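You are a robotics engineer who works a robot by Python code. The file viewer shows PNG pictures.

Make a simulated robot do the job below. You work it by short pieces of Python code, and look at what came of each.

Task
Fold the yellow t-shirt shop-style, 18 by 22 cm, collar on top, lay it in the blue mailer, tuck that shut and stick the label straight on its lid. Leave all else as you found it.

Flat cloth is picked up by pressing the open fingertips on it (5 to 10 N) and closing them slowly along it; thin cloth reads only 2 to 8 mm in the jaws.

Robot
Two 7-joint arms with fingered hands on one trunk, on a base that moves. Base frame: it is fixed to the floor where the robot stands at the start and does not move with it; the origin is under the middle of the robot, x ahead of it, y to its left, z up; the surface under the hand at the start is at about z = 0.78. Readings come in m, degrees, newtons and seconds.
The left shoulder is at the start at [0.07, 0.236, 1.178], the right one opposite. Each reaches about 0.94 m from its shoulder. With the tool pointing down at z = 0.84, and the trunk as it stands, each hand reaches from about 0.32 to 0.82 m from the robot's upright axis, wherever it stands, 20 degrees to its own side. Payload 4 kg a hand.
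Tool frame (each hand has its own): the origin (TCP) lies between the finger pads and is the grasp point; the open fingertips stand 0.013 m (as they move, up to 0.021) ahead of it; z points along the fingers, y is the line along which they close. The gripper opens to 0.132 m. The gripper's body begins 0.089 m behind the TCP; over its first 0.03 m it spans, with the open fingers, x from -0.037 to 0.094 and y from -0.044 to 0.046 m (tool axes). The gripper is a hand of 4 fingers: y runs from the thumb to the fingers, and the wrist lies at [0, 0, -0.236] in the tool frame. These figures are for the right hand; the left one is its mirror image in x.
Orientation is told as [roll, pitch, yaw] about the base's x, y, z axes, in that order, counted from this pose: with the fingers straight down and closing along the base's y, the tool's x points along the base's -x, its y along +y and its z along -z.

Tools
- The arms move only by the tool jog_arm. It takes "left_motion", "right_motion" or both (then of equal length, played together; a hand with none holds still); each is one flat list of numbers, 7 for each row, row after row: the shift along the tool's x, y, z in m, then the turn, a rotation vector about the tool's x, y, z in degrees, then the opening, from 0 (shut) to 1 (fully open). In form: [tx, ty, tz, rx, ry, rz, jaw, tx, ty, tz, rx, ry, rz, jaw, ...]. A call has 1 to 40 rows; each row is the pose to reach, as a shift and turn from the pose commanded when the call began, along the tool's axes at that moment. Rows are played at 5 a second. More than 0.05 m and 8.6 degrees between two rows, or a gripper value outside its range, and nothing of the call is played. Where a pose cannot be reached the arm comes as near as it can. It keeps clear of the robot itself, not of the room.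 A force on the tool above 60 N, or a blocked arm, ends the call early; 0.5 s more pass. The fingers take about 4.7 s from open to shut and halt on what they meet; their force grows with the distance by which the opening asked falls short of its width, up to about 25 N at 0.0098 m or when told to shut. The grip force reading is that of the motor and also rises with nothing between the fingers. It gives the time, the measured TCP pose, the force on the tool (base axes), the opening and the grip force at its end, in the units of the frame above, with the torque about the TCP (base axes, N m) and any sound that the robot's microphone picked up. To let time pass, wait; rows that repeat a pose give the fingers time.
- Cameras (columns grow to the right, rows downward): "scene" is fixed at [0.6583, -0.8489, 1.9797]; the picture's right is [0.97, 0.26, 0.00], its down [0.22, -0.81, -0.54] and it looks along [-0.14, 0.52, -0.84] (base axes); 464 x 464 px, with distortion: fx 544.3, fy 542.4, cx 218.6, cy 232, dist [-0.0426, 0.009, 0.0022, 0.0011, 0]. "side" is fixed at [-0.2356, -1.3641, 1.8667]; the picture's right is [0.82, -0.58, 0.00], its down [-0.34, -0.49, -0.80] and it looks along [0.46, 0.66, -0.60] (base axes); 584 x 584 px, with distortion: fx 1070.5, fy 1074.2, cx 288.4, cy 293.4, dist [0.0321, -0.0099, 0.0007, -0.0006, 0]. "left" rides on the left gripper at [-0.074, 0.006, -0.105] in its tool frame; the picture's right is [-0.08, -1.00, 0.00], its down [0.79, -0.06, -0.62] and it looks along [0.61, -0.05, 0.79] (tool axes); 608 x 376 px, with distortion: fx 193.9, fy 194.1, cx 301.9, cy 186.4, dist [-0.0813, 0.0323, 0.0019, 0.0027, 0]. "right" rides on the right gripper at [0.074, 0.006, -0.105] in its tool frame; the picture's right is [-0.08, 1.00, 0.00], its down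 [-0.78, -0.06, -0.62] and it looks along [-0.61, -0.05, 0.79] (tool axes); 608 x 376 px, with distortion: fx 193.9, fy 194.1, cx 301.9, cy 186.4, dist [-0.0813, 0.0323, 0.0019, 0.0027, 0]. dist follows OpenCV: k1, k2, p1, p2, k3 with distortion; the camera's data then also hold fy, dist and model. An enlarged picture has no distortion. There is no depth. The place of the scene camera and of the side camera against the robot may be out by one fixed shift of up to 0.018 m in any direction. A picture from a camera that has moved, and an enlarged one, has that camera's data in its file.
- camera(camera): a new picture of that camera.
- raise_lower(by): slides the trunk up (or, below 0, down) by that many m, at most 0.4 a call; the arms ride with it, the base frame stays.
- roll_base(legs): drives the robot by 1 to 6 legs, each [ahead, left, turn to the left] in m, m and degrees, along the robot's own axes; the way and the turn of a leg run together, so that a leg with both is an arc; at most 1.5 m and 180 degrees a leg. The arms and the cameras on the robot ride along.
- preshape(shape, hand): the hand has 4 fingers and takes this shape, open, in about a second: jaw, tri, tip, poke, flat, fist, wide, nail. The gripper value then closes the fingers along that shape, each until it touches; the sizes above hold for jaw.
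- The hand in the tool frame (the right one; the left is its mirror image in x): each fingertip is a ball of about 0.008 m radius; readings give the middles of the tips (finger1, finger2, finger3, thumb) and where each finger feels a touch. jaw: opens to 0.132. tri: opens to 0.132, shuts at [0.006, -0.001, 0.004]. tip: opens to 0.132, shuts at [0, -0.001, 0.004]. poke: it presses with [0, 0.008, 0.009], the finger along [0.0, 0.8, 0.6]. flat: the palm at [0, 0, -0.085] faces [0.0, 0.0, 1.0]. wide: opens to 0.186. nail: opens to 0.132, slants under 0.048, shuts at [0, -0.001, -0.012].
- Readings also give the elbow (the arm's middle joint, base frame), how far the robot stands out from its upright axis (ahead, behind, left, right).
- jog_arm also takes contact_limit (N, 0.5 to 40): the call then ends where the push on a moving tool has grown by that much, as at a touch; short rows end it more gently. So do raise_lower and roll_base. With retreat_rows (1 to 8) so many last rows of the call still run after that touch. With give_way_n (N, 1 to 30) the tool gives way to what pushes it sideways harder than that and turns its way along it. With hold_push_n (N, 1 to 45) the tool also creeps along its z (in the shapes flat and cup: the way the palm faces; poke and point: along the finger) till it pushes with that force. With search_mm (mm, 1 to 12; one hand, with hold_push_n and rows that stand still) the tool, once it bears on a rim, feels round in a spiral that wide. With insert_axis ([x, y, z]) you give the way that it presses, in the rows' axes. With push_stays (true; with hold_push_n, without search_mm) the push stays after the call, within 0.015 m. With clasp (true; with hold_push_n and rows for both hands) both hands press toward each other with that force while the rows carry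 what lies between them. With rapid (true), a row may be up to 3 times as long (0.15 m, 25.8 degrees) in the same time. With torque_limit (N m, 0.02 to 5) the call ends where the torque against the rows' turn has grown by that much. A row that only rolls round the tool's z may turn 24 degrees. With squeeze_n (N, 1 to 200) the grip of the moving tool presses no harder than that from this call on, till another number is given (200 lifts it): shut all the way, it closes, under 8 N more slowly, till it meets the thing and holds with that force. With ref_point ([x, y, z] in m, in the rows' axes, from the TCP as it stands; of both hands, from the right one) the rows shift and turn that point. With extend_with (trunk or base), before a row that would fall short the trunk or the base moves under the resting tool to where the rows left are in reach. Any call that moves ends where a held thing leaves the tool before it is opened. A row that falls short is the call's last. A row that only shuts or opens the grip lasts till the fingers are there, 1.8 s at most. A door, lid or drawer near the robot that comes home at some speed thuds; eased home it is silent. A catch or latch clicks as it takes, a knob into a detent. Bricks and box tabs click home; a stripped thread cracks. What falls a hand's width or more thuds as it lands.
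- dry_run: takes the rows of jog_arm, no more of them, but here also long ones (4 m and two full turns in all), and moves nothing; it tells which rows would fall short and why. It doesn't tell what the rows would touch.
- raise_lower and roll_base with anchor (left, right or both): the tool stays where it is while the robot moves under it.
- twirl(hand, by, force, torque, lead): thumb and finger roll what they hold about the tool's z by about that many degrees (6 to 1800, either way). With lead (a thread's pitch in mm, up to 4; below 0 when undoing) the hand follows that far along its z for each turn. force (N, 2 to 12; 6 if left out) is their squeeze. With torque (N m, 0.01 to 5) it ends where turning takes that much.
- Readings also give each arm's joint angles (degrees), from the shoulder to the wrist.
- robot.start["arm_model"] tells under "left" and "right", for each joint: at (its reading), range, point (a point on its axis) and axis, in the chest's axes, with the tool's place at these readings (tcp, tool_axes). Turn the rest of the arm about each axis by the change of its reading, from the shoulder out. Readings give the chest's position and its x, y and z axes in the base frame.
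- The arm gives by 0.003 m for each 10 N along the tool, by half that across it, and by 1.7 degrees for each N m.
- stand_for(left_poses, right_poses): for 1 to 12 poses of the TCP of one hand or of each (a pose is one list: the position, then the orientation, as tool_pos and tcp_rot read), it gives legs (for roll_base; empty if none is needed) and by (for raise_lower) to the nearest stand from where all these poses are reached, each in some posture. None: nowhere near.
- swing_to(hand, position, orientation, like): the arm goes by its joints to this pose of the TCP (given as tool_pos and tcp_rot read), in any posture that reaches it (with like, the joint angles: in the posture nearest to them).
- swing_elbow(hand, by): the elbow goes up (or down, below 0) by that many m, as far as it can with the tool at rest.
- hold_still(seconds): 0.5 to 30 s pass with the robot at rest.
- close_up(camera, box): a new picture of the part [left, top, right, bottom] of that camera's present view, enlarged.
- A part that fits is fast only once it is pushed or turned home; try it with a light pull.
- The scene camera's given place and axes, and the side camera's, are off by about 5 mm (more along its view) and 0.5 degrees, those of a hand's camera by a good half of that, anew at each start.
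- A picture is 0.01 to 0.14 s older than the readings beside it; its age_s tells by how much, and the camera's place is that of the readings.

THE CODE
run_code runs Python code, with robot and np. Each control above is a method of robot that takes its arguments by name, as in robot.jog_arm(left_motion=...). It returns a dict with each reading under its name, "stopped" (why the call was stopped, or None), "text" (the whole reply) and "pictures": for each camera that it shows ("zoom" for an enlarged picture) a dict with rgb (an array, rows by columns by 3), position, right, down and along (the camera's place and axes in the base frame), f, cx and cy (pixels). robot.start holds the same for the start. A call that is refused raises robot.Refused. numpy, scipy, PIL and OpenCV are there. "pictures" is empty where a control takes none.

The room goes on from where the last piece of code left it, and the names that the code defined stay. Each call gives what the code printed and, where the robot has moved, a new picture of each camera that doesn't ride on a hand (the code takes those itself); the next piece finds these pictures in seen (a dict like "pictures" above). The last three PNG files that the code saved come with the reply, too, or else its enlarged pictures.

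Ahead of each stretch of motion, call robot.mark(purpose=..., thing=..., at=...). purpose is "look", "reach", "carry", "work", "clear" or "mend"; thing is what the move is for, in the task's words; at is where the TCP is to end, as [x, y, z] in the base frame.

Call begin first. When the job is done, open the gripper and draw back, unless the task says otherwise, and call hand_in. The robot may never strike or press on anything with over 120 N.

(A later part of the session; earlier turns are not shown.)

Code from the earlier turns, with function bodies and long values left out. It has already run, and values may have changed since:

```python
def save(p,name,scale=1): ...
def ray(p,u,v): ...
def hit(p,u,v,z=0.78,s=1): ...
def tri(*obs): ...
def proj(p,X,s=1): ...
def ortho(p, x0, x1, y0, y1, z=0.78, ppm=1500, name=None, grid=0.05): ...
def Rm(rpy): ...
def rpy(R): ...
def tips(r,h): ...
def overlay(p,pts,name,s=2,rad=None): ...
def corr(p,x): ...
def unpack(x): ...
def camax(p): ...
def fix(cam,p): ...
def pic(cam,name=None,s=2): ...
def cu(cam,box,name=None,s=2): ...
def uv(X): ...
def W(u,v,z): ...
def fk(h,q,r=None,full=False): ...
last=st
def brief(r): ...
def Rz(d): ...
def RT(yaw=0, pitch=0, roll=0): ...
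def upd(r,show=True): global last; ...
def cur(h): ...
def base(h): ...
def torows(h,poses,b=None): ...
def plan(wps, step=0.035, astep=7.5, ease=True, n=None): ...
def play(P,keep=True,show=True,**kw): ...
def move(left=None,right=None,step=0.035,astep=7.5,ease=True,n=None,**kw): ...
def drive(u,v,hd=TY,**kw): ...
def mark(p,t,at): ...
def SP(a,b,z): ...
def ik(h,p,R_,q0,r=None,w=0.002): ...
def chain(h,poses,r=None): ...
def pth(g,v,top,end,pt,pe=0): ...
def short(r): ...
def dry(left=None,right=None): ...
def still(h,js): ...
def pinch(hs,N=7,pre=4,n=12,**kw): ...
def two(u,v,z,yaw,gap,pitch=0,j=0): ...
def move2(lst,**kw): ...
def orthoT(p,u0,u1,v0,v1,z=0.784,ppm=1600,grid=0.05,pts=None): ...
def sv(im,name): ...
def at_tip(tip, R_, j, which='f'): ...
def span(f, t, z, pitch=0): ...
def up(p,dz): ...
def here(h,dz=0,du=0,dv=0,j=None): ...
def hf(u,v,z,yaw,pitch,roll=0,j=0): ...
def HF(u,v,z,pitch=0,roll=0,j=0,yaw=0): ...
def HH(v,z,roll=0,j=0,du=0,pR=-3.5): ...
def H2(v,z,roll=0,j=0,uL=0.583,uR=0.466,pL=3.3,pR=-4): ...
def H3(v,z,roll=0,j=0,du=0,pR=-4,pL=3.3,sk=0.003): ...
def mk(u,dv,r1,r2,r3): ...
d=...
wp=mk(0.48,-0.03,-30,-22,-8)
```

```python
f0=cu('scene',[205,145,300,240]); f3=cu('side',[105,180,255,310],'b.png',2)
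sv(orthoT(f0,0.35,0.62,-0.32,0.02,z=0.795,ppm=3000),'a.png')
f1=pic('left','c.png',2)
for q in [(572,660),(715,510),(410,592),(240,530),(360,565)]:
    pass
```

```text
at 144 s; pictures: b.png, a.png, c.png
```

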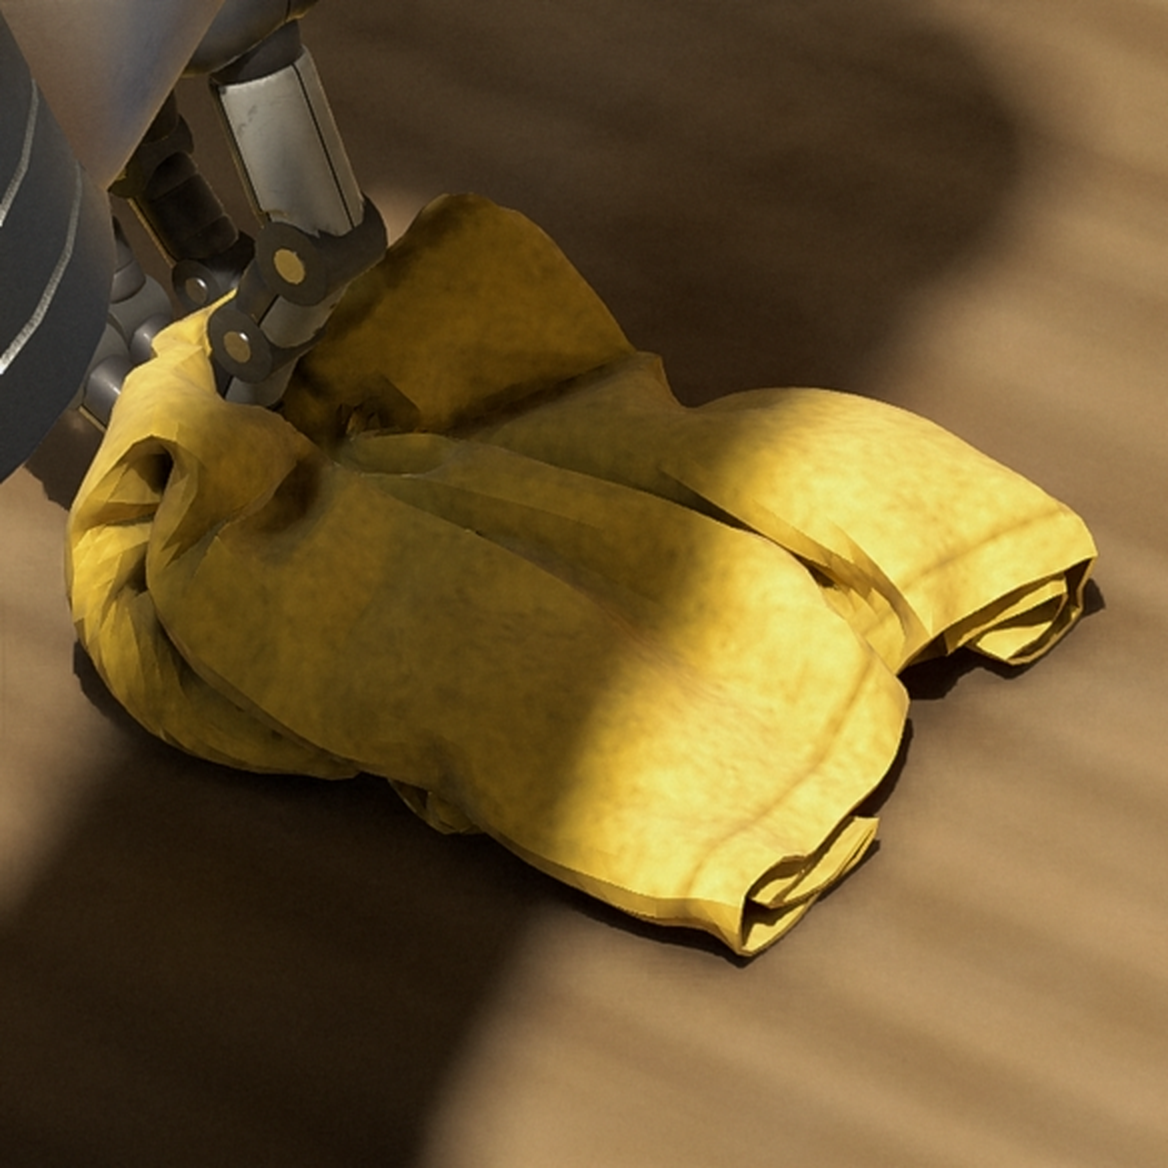

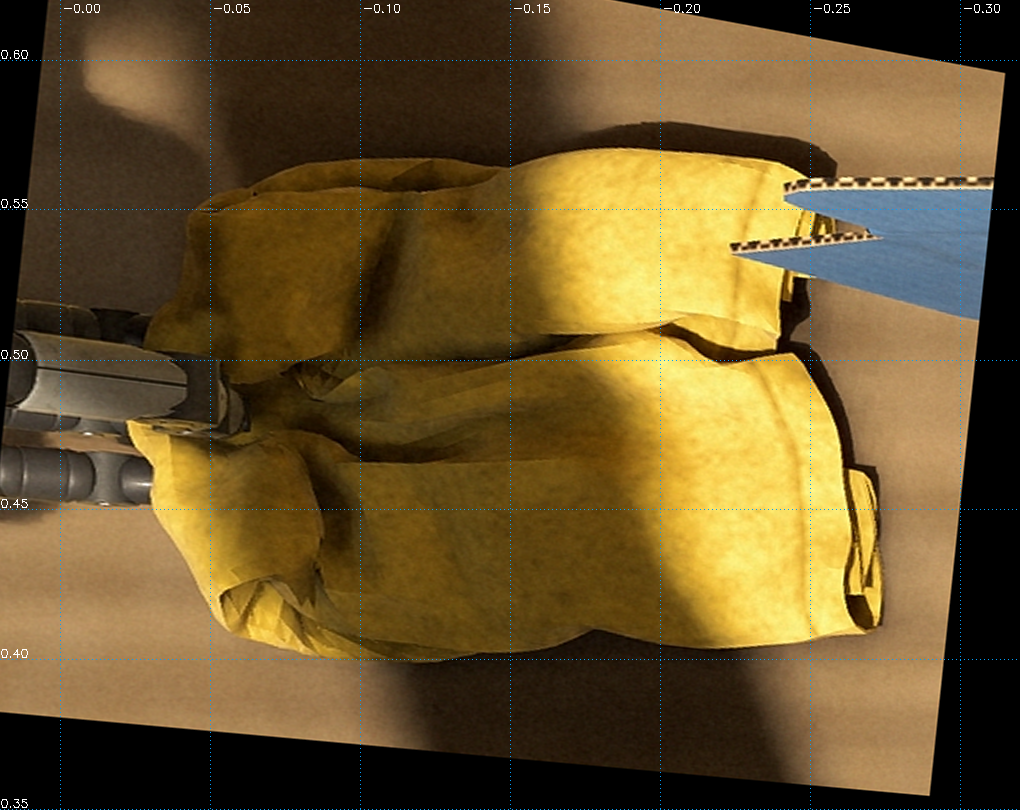

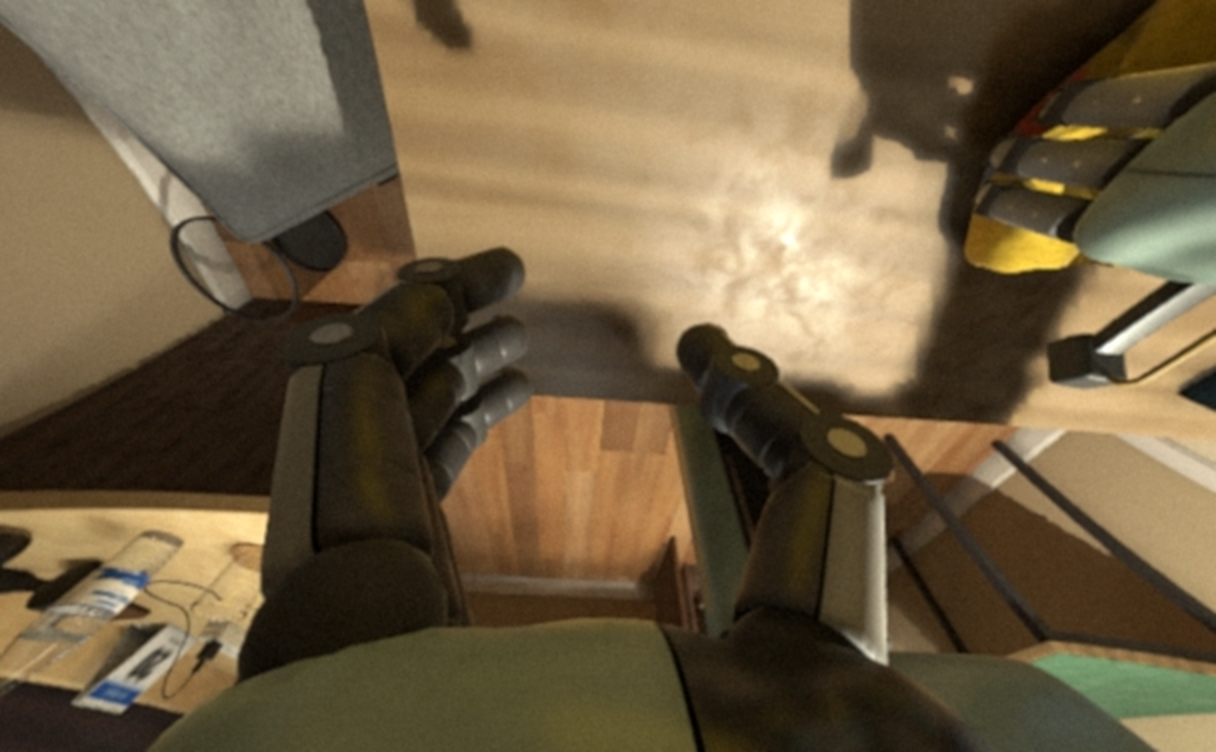

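```python
for nm,q,z in [('hem near corner',(745,958),0.782),('flap end',(878,840),0.785),('far hem',(1025,665),0.782),('shoulder?',(450,832),0.782),('sh2',(400,790),0.785),('collar side end',(355,778),0.783),('bulge',(150,735),0.785),('bulge2',(78,645),0.795)]:
    print(nm,uv(hit(f3,*q,z,2)))
g=cu('side',[135,245,185,295],'a.png',2)
g=cu('side',[195,220,255,280],'b.png',2)
g=cu('right',[20,20,300,260],'c.png',2)
```

```text
hem near corner [ 0.4172 -0.2637  0.782 ]
flap end [ 0.4646 -0.264   0.785 ]
far hem [ 0.5405 -0.2487  0.782 ]
shoulder? [ 0.4175 -0.1822  0.782 ]
sh2 [ 0.4204 -0.1659  0.785 ]
collar side end [ 0.4204 -0.1529  0.783 ]
bulge [ 0.4054 -0.1068  0.785 ]
bulge2 [ 0.4126 -0.0807  0.795 ]
at 144 s; pictures: a.png, b.png, c.png
```

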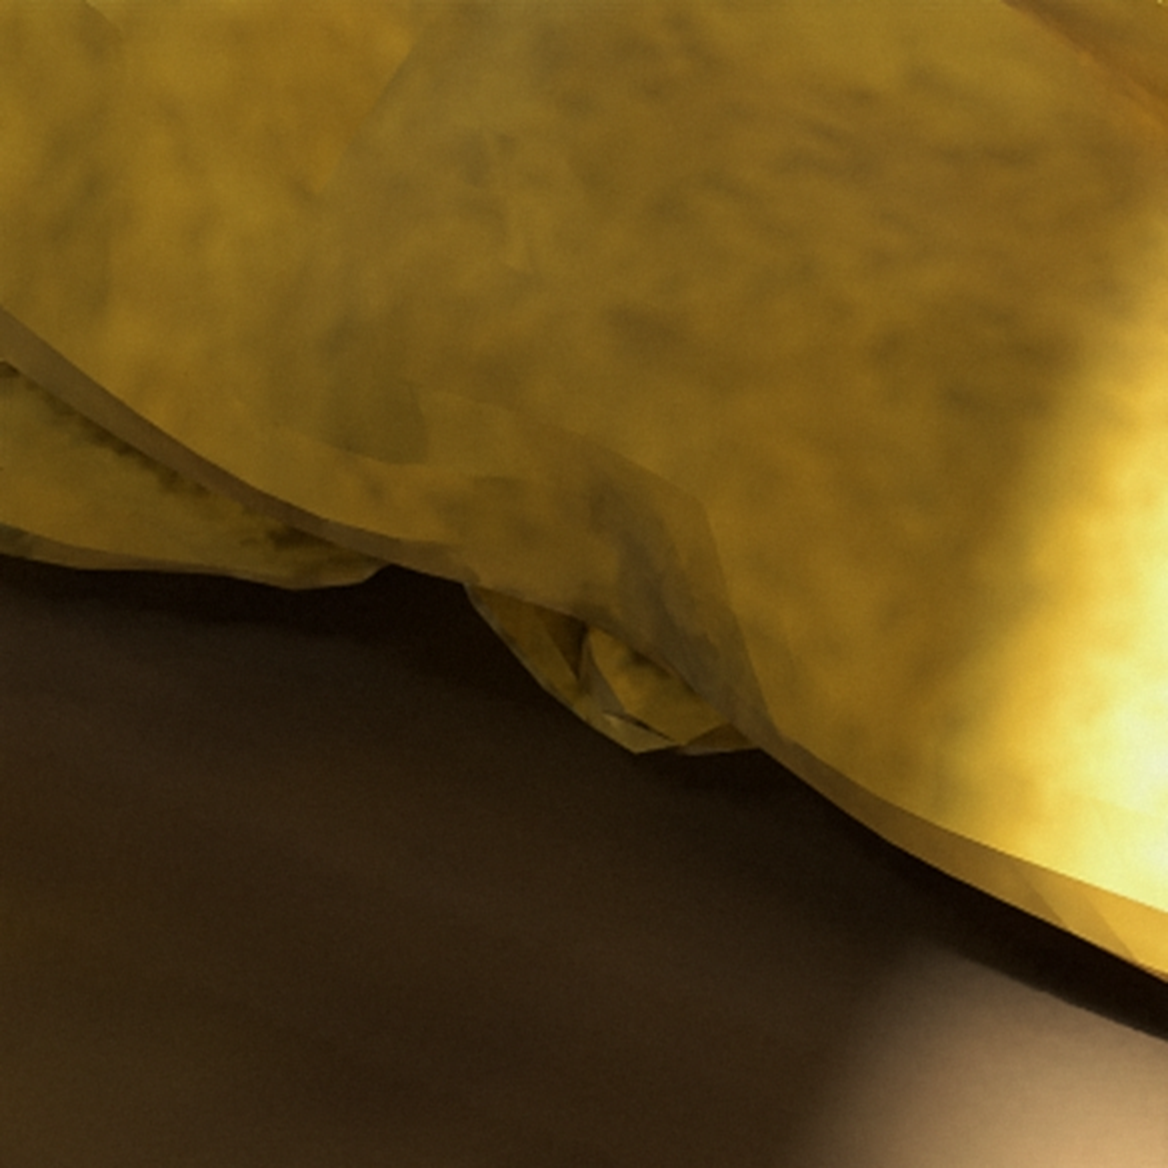

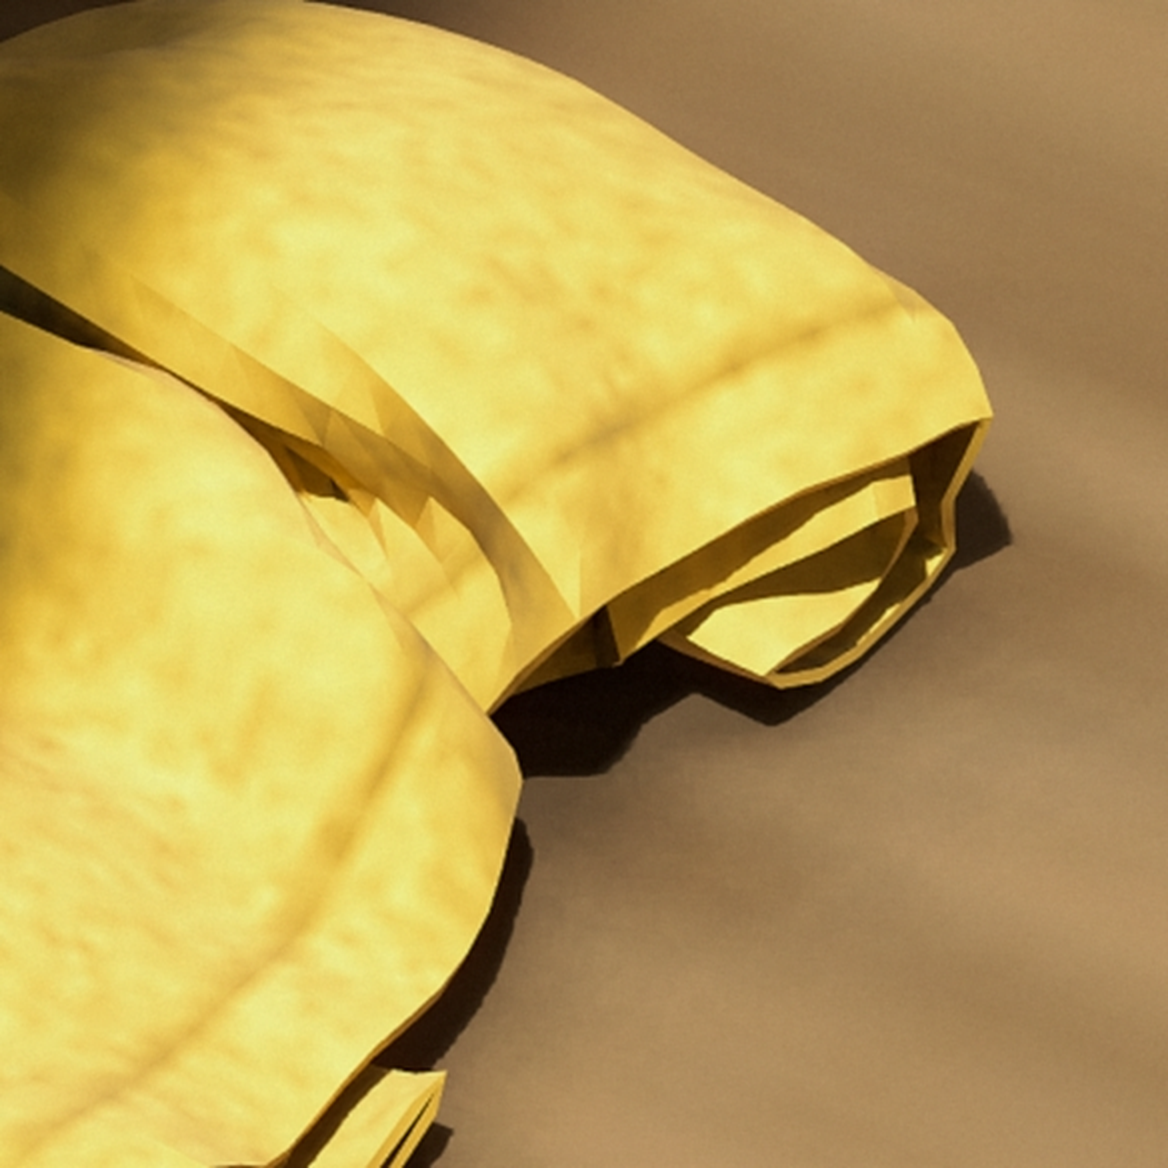

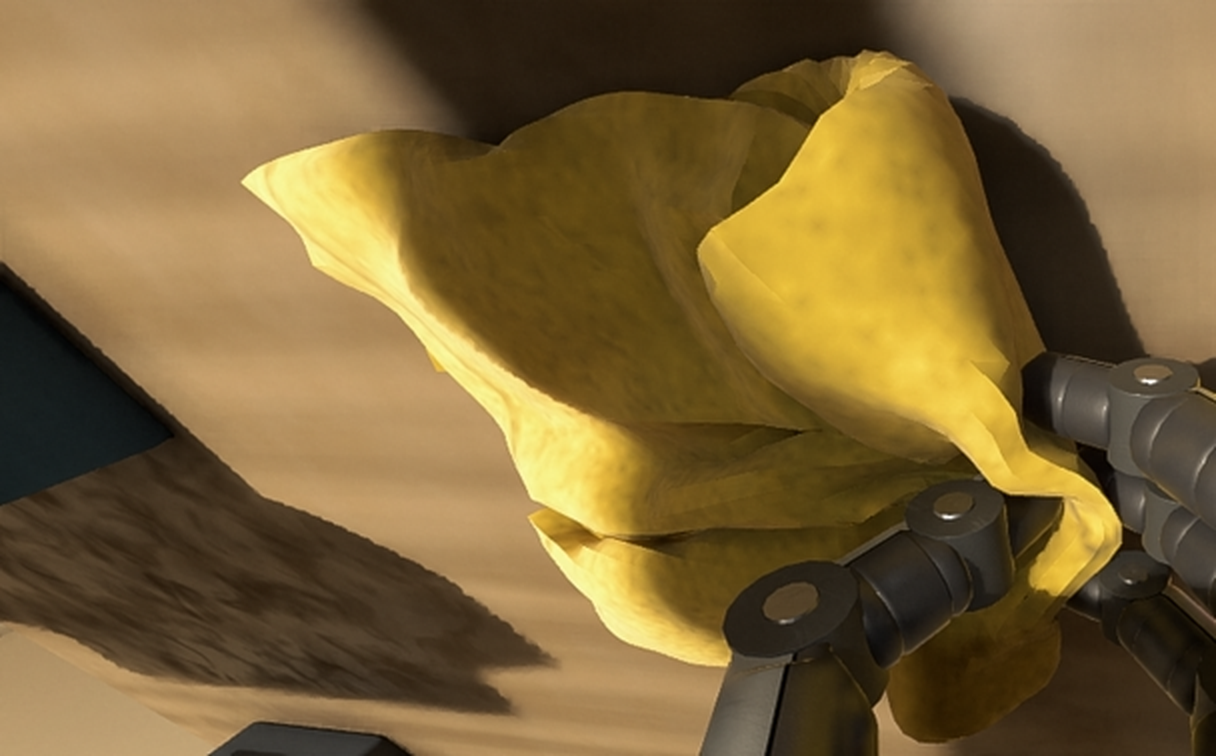

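```python
wp=[HF(0.48,-0.05,0.822,0,-6,0.12),HF(0.48,-0.02,0.82,0,-2,0.28),HF(0.48,0.02,0.82,0,3,0.38),HF(0.478,0.035,0.86,0,5,0.38),HF(0.47,0.02,0.93,0,3,0.38)]
d=robot.dry_run(right_motion=torows('right',wp)); print(d['text'][:300])
if 'every row' in d['text']:
    mark('clear','yellow t-shirt',wp[-1][0])
    move(right=wp,step=0.014)
    f0=cu('scene',[195,125,305,235]); f3=cu('side',[80,165,255,310],'b.png',2)
    sv(orthoT(f0,0.35,0.62,-0.32,0.05,z=0.795,ppm=3000),'a.png')
    f2=pic('right','c.png',2)
```

```text
every row is in reach
right fingertips at the last pose, as now bent (base frame): [[0.408, 0.181, 0.922], [0.426, 0.199, 0.92], [0.452, 0.195, 0.924], [0.433, 0.181, 0.924]]
t 147.6 stopped: None
  left uvz [0.419  0.2098 0.9984] rpyT [0.3 0.1 0.2] F [-0.2 -0.2 -0.1] w 0.0494 g 0.0 elb [0.21 0.41 1.33] q [ 144   57 -130  126  -81   26 -119]
  right uvz [0.4682 0.0194 0.926 ] rpyT [ 3.  -0.1  0.1] F [ 0.   0.  -0.1] w 0.0491 g 0.1 elb [ 0.38 -0.27  1.33] q [ 118   -8 -112   89  -60   28   99]
at 148 s; pictures: scene, side, b.png, a.png, c.png
```

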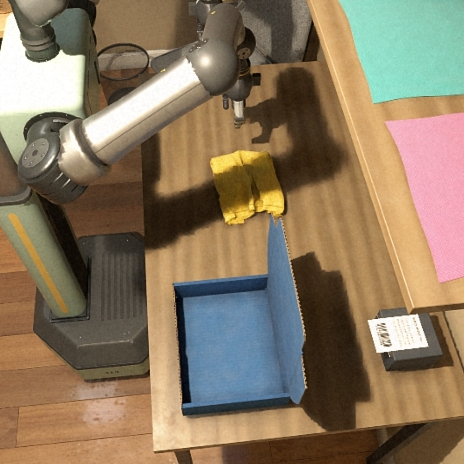

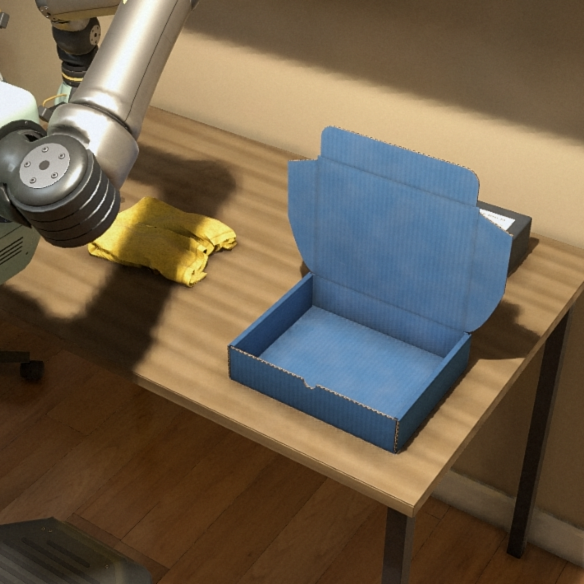

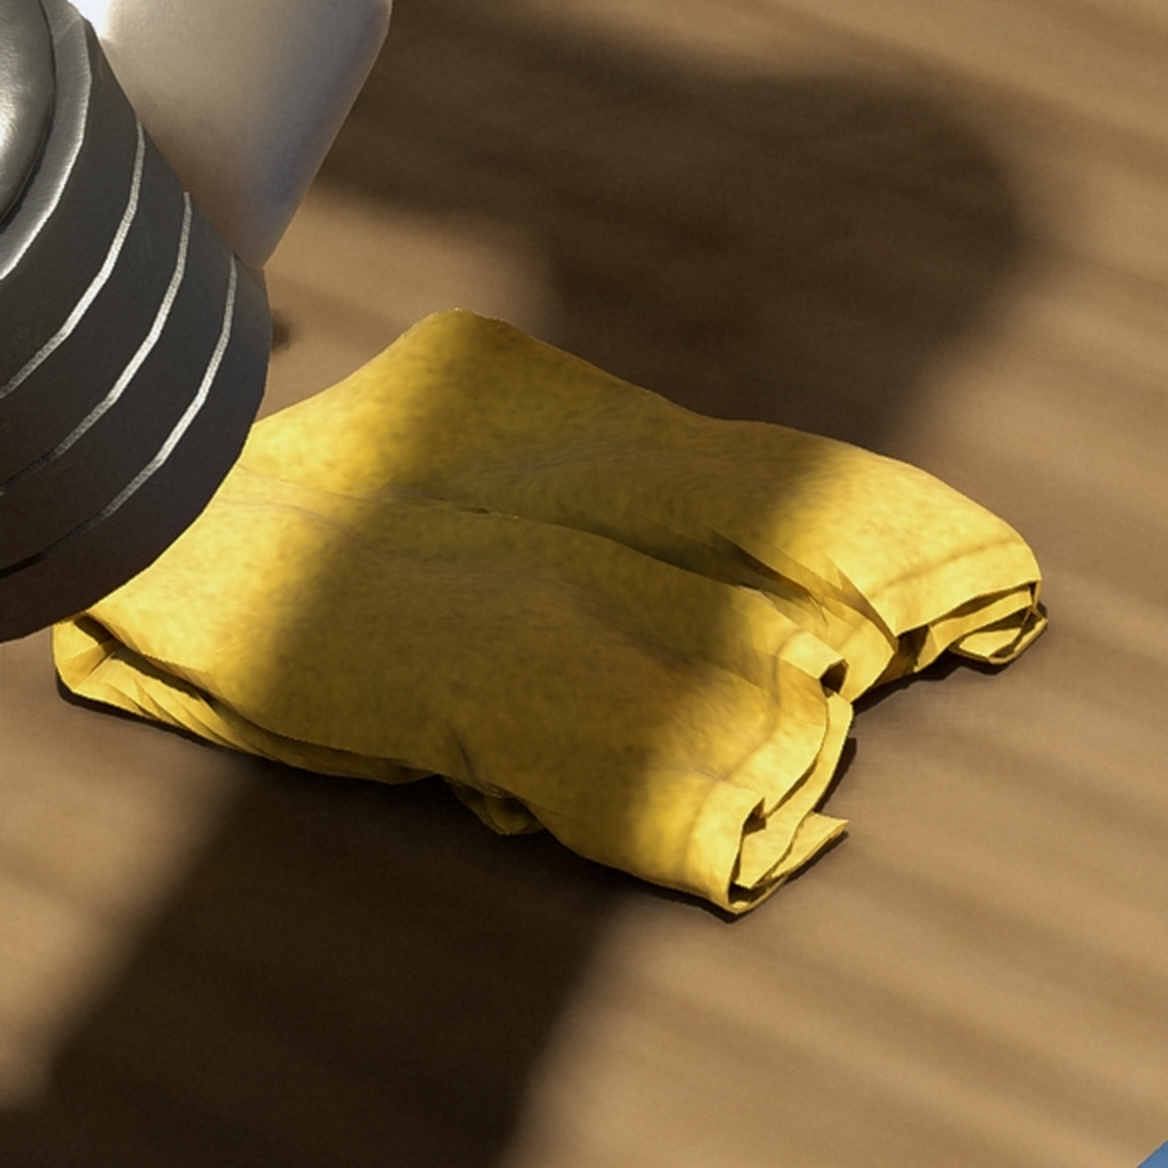

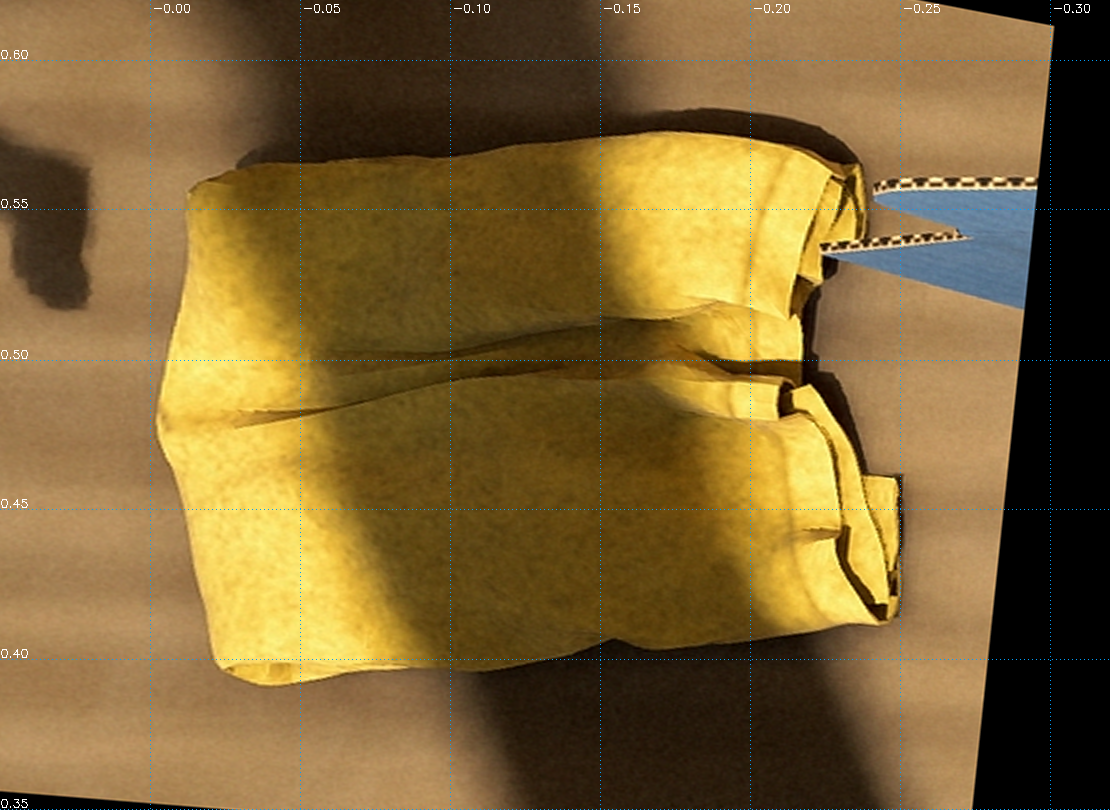

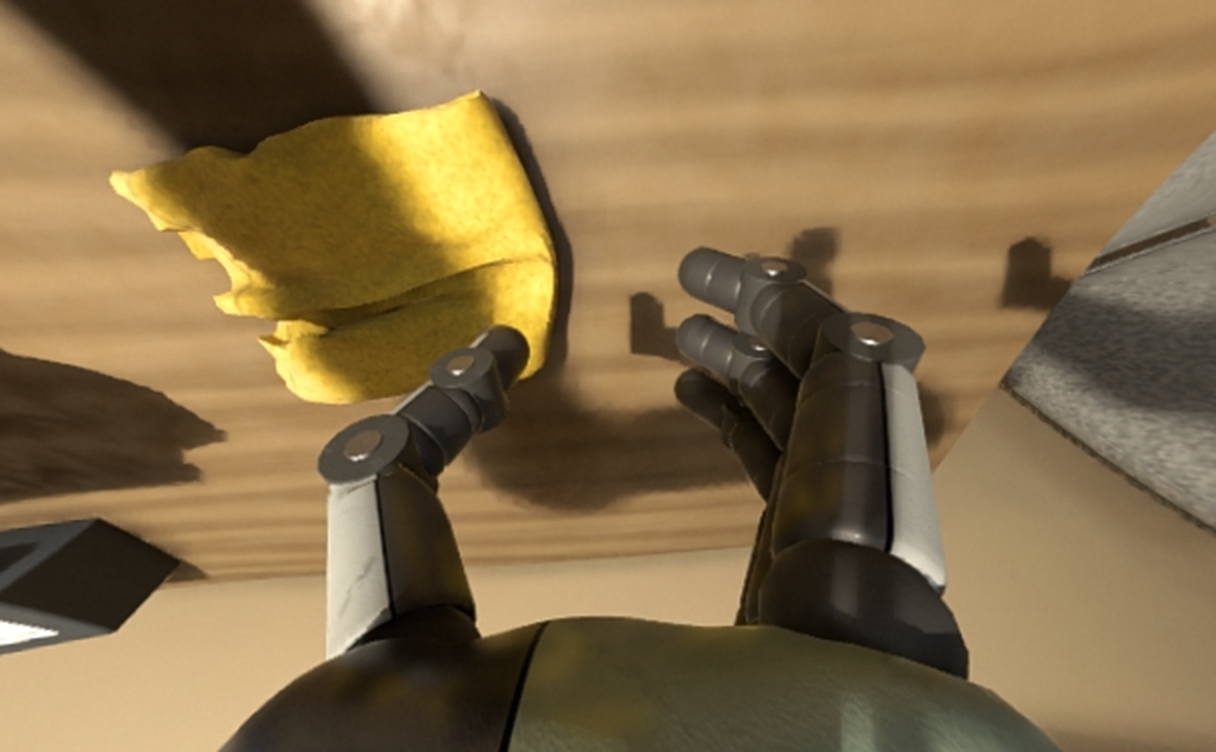

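```python
du=-0.047
wp=[(HF(0.52,0.10,0.95,2,-2,0.38),HF(0.43,-0.01,0.91,-3,-2,0.38)),H3(-0.03,0.865,-4,0.38,du),H3(-0.0355,0.83,-4,0.38,du)]
d=dry(left=[x[0] for x in wp],right=[x[1] for x in wp])
if 'every row' in d['text']:
    mark('reach','yellow t-shirt',wp[-1][1][0])
    move2(wp,step=0.03)
    f1=pic('left','a.png',2); f2=pic('right','b.png',2)
    T=np.vstack([tips(last,'left'),tips(last,'right')]); print(np.array([uv(t) for t in T]))
    sv(np.vstack([orthoT(f1,0.47,0.6,-0.12,0.05,z=0.79,ppm=4000,pts=T),orthoT(f2,0.37,0.5,-0.12,0.05,z=0.79,ppm=4000,pts=T)]),'c.png')
```

```text
every row is in reach
t 150.9 stopped: None
  left uvz [ 0.5341 -0.0309  0.8264] rpyT [-3.5  3.3 -0.2] F [-0.5 -0.2  0.4] w 0.0494 g 0.1 elb [0.4  0.2  1.26] q [ 108   17 -124   94  -58   19 -103]
  right uvz [ 0.419  -0.0396  0.8257] rpyT [-4.  -4.2  0.3] F [ 0.2 -0.2  0.3] w 0.0491 g 0.1 elb [ 0.39 -0.26  1.29] q [ 112   -9 -119  103  -59   12  109]
[[ 0.5568  0.0014  0.8182]
 [ 0.5343  0.0015  0.8194]
 [ 0.511   0.0017  0.8206]
 [ 0.5335 -0.0658  0.8248]
 [ 0.3966 -0.0069  0.8149]
 [ 0.42   -0.0076  0.819 ]
 [ 0.4426 -0.007   0.8194]
 [ 0.4196 -0.0756  0.8236]]
at 151 s; pictures: scene, side, a.png, b.png, c.png
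```

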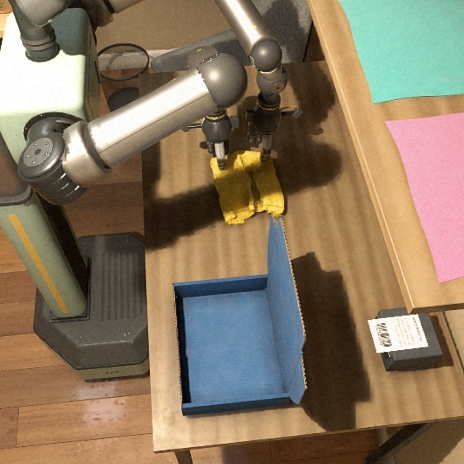

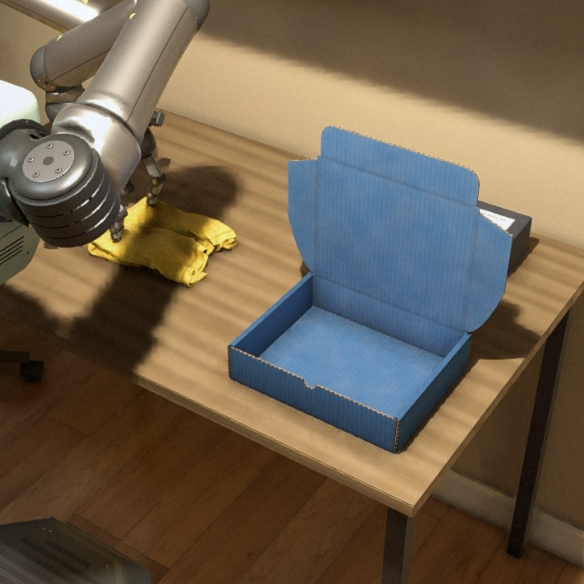

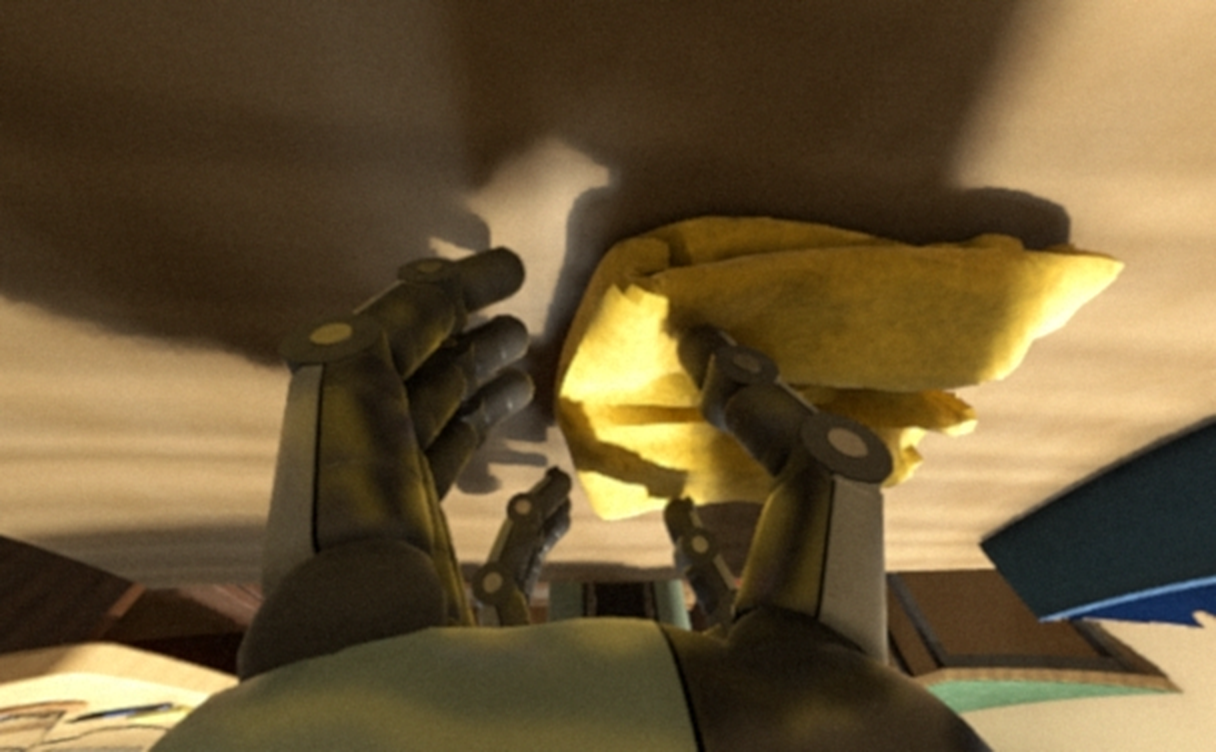

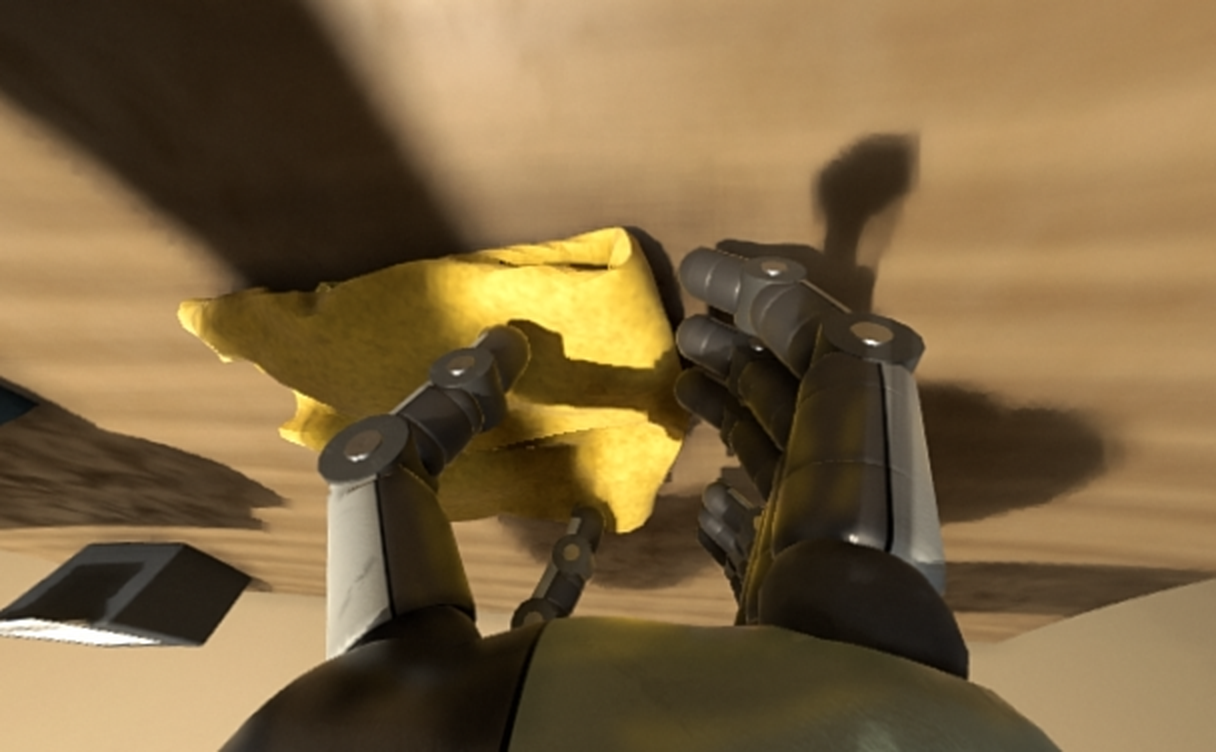

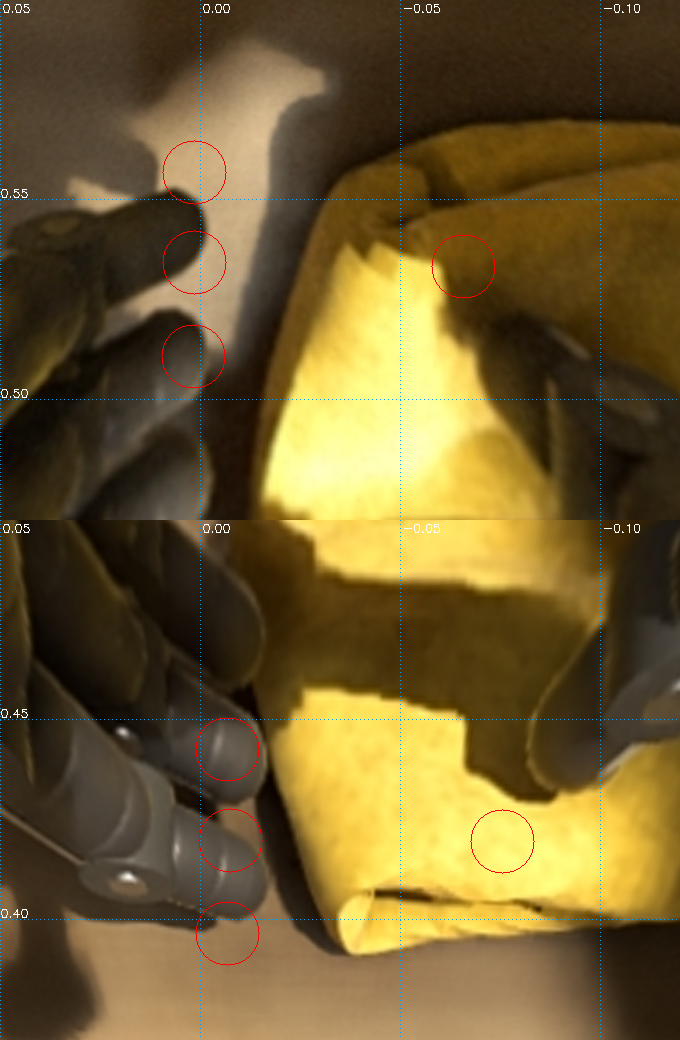

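```python
wp=[H3(-0.044,0.807,-4,0.38,du,sk=0.0)]
mark('work','yellow t-shirt',wp[-1][1][0])
move2(wp,step=0.012)
pinch(['left','right'],N=6,pre=4,n=9,squeeze_n=13)
f1=pic('left','a.png',2); f2=pic('right','b.png',2); f0=cu('scene',[195,125,305,235],'c.png')
print(last['left_fingertips'],last['right_fingertips'])
```

```text
t 152.4 stopped: None
  left uvz [ 0.5346 -0.0425  0.8036] rpyT [-3.5  3.3 -0.2] F [-0.2 -0.2  0. ] w 0.0494 g 0.1 elb [0.41 0.19 1.25] q [ 105   14 -124   91  -57   17 -103]
  right uvz [ 0.4192 -0.0447  0.8032] rpyT [-4.1 -4.2  0.3] F [0.5 0.  1.2] w 0.0491 g 0.0 elb [ 0.39 -0.26  1.28] q [ 109   -9 -121  102  -58    9  109]
t 157.7 stopped: None
  left uvz [ 0.5344 -0.0457  0.7954] rpyT [-3.9  3.2 -0.3] F [-1.  -2.2  6.9] w 0.0151 g 13.0 elb [0.41 0.19 1.24] q [ 104   14 -124   91  -56   17 -103]
  right uvz [ 0.42   -0.046   0.7985] rpyT [-4.2 -4.3  0.3] F [ 0.3 -1.   6.6] w 0.0162 g 12.7 elb [ 0.4  -0.26  1.27] q [ 109   -9 -122  102  -58    9  108]
[[-0.0225, 0.0112, 0.0046], [0.0001, 0.0154, 0.0059], [0.023, 0.0107, 0.0042], [-0.0004, -0.0122, 0.0004]] [[0.0225, 0.0121, 0.0045], [-0.0001, 0.0149, 0.0053], [-0.023, 0.0142, 0.0045], [0.0001, -0.012, 0.0012]]
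at 160 s; pictures: scene, side, a.png, b.png, c.png
```

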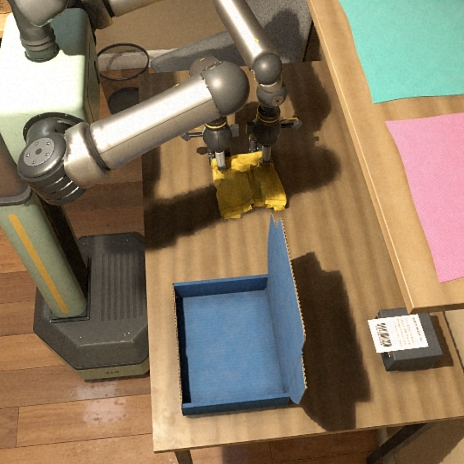

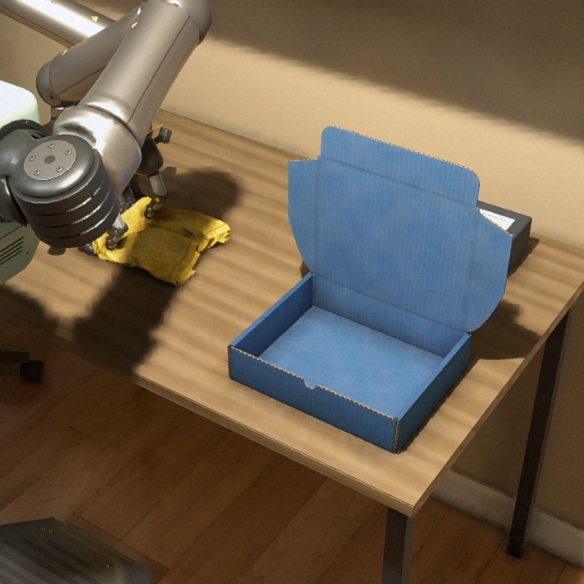

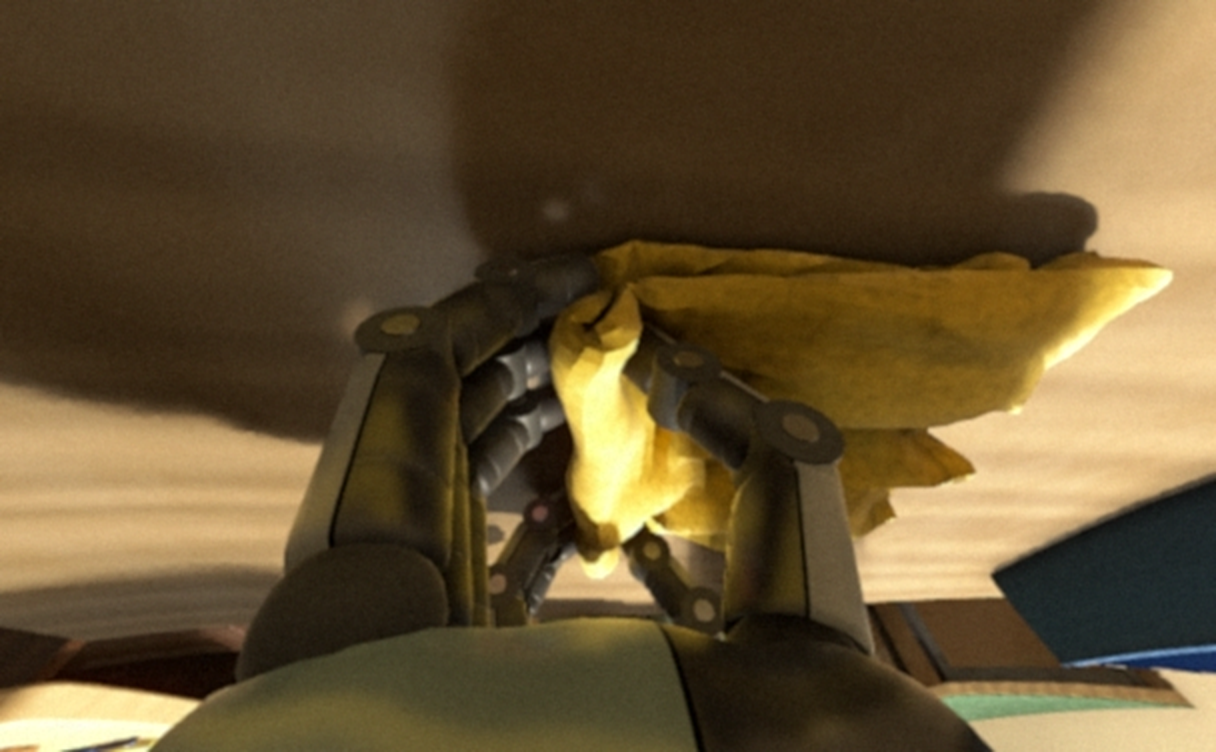

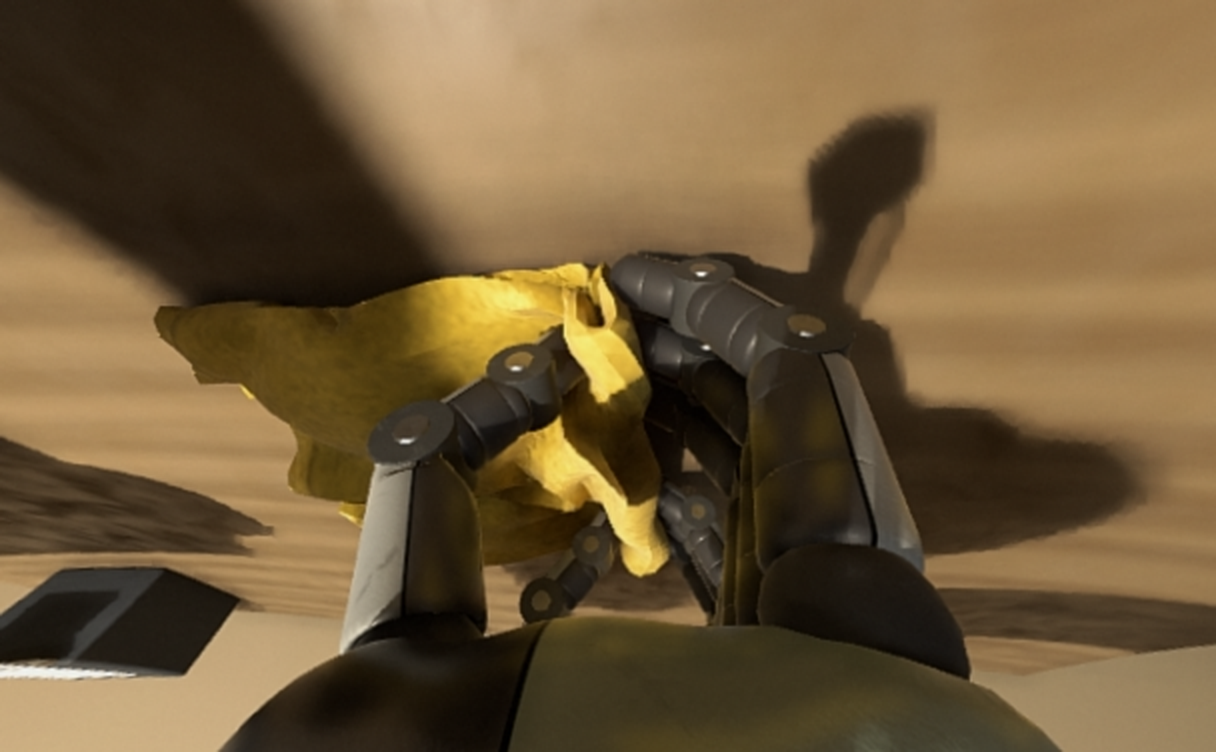

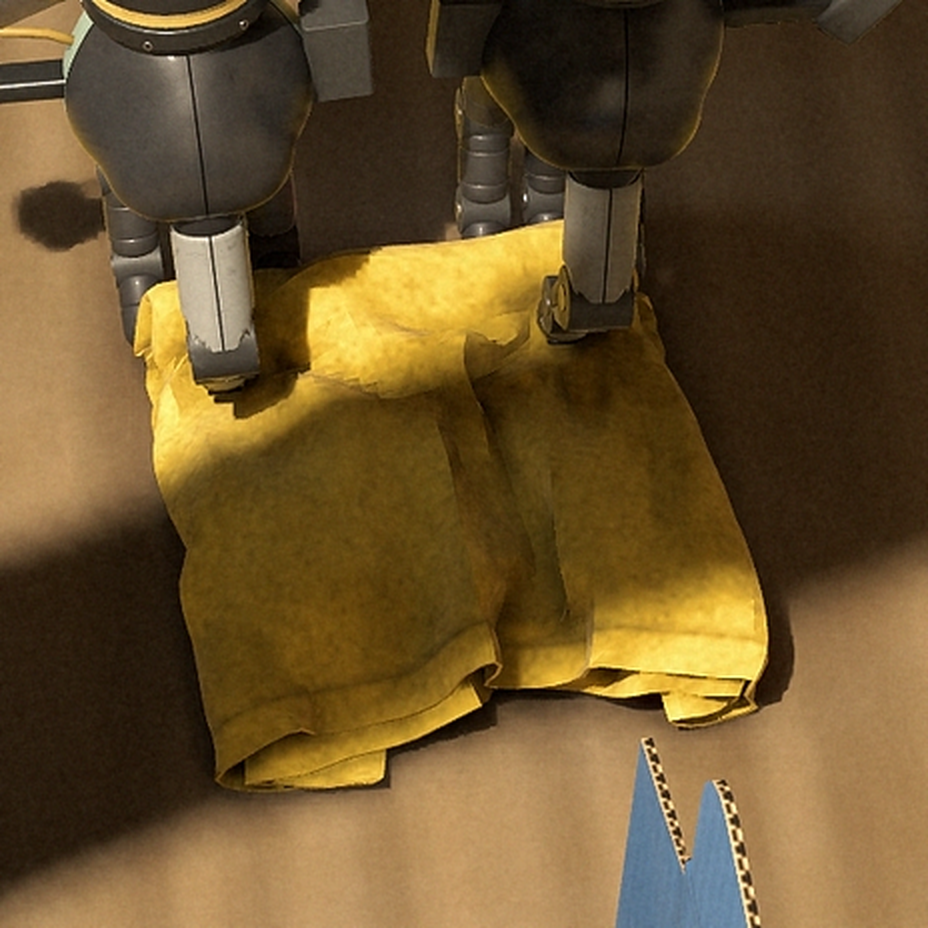

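```python
def H4(v,z,roll=0,j=0,s=0.003,uc=0.478): return HF(uc+0.0578+s,v,z,3.3,roll,j),HF(uc-0.0578-s,v,z,-4,roll,j)
wp=[H4(-0.045,0.83,-3,s=0.001),H4(-0.025,0.92,3),H4(0.03,1.015,12,s=0.004)]
d=dry(left=[x[0] for x in wp],right=[x[1] for x in wp])
if 'every row' in d['text']:
    mark('work','yellow t-shirt',wp[-1][1][0])
    move2(wp,step=0.025)
    f0=cu('scene',[190,60,310,180],'a.png'); f3=cu('side',[20,60,220,260],'b.png',1.6); f1=pic('left','c.png',2)
```

```text
every row is in reach
t 164.3 stopped: None
  left uvz [0.5406 0.0309 1.0126] rpyT [12.1  3.2  0.7] F [-0.9  0.5 -0.7] w 0.0076 g 13.3 elb [0.34 0.16 1.4 ] q [ 133    8 -131   92  -72   42 -110]
  right uvz [0.4168 0.0305 1.0128] rpyT [12.  -3.7 -0.6] F [ 0.6  0.6 -0.3] w 0.0105 g 13.1 elb [ 0.36 -0.32  1.37] q [ 125    1 -101  104  -60   24  110]
at 166 s; pictures: scene, side, a.png, b.png, c.png
```

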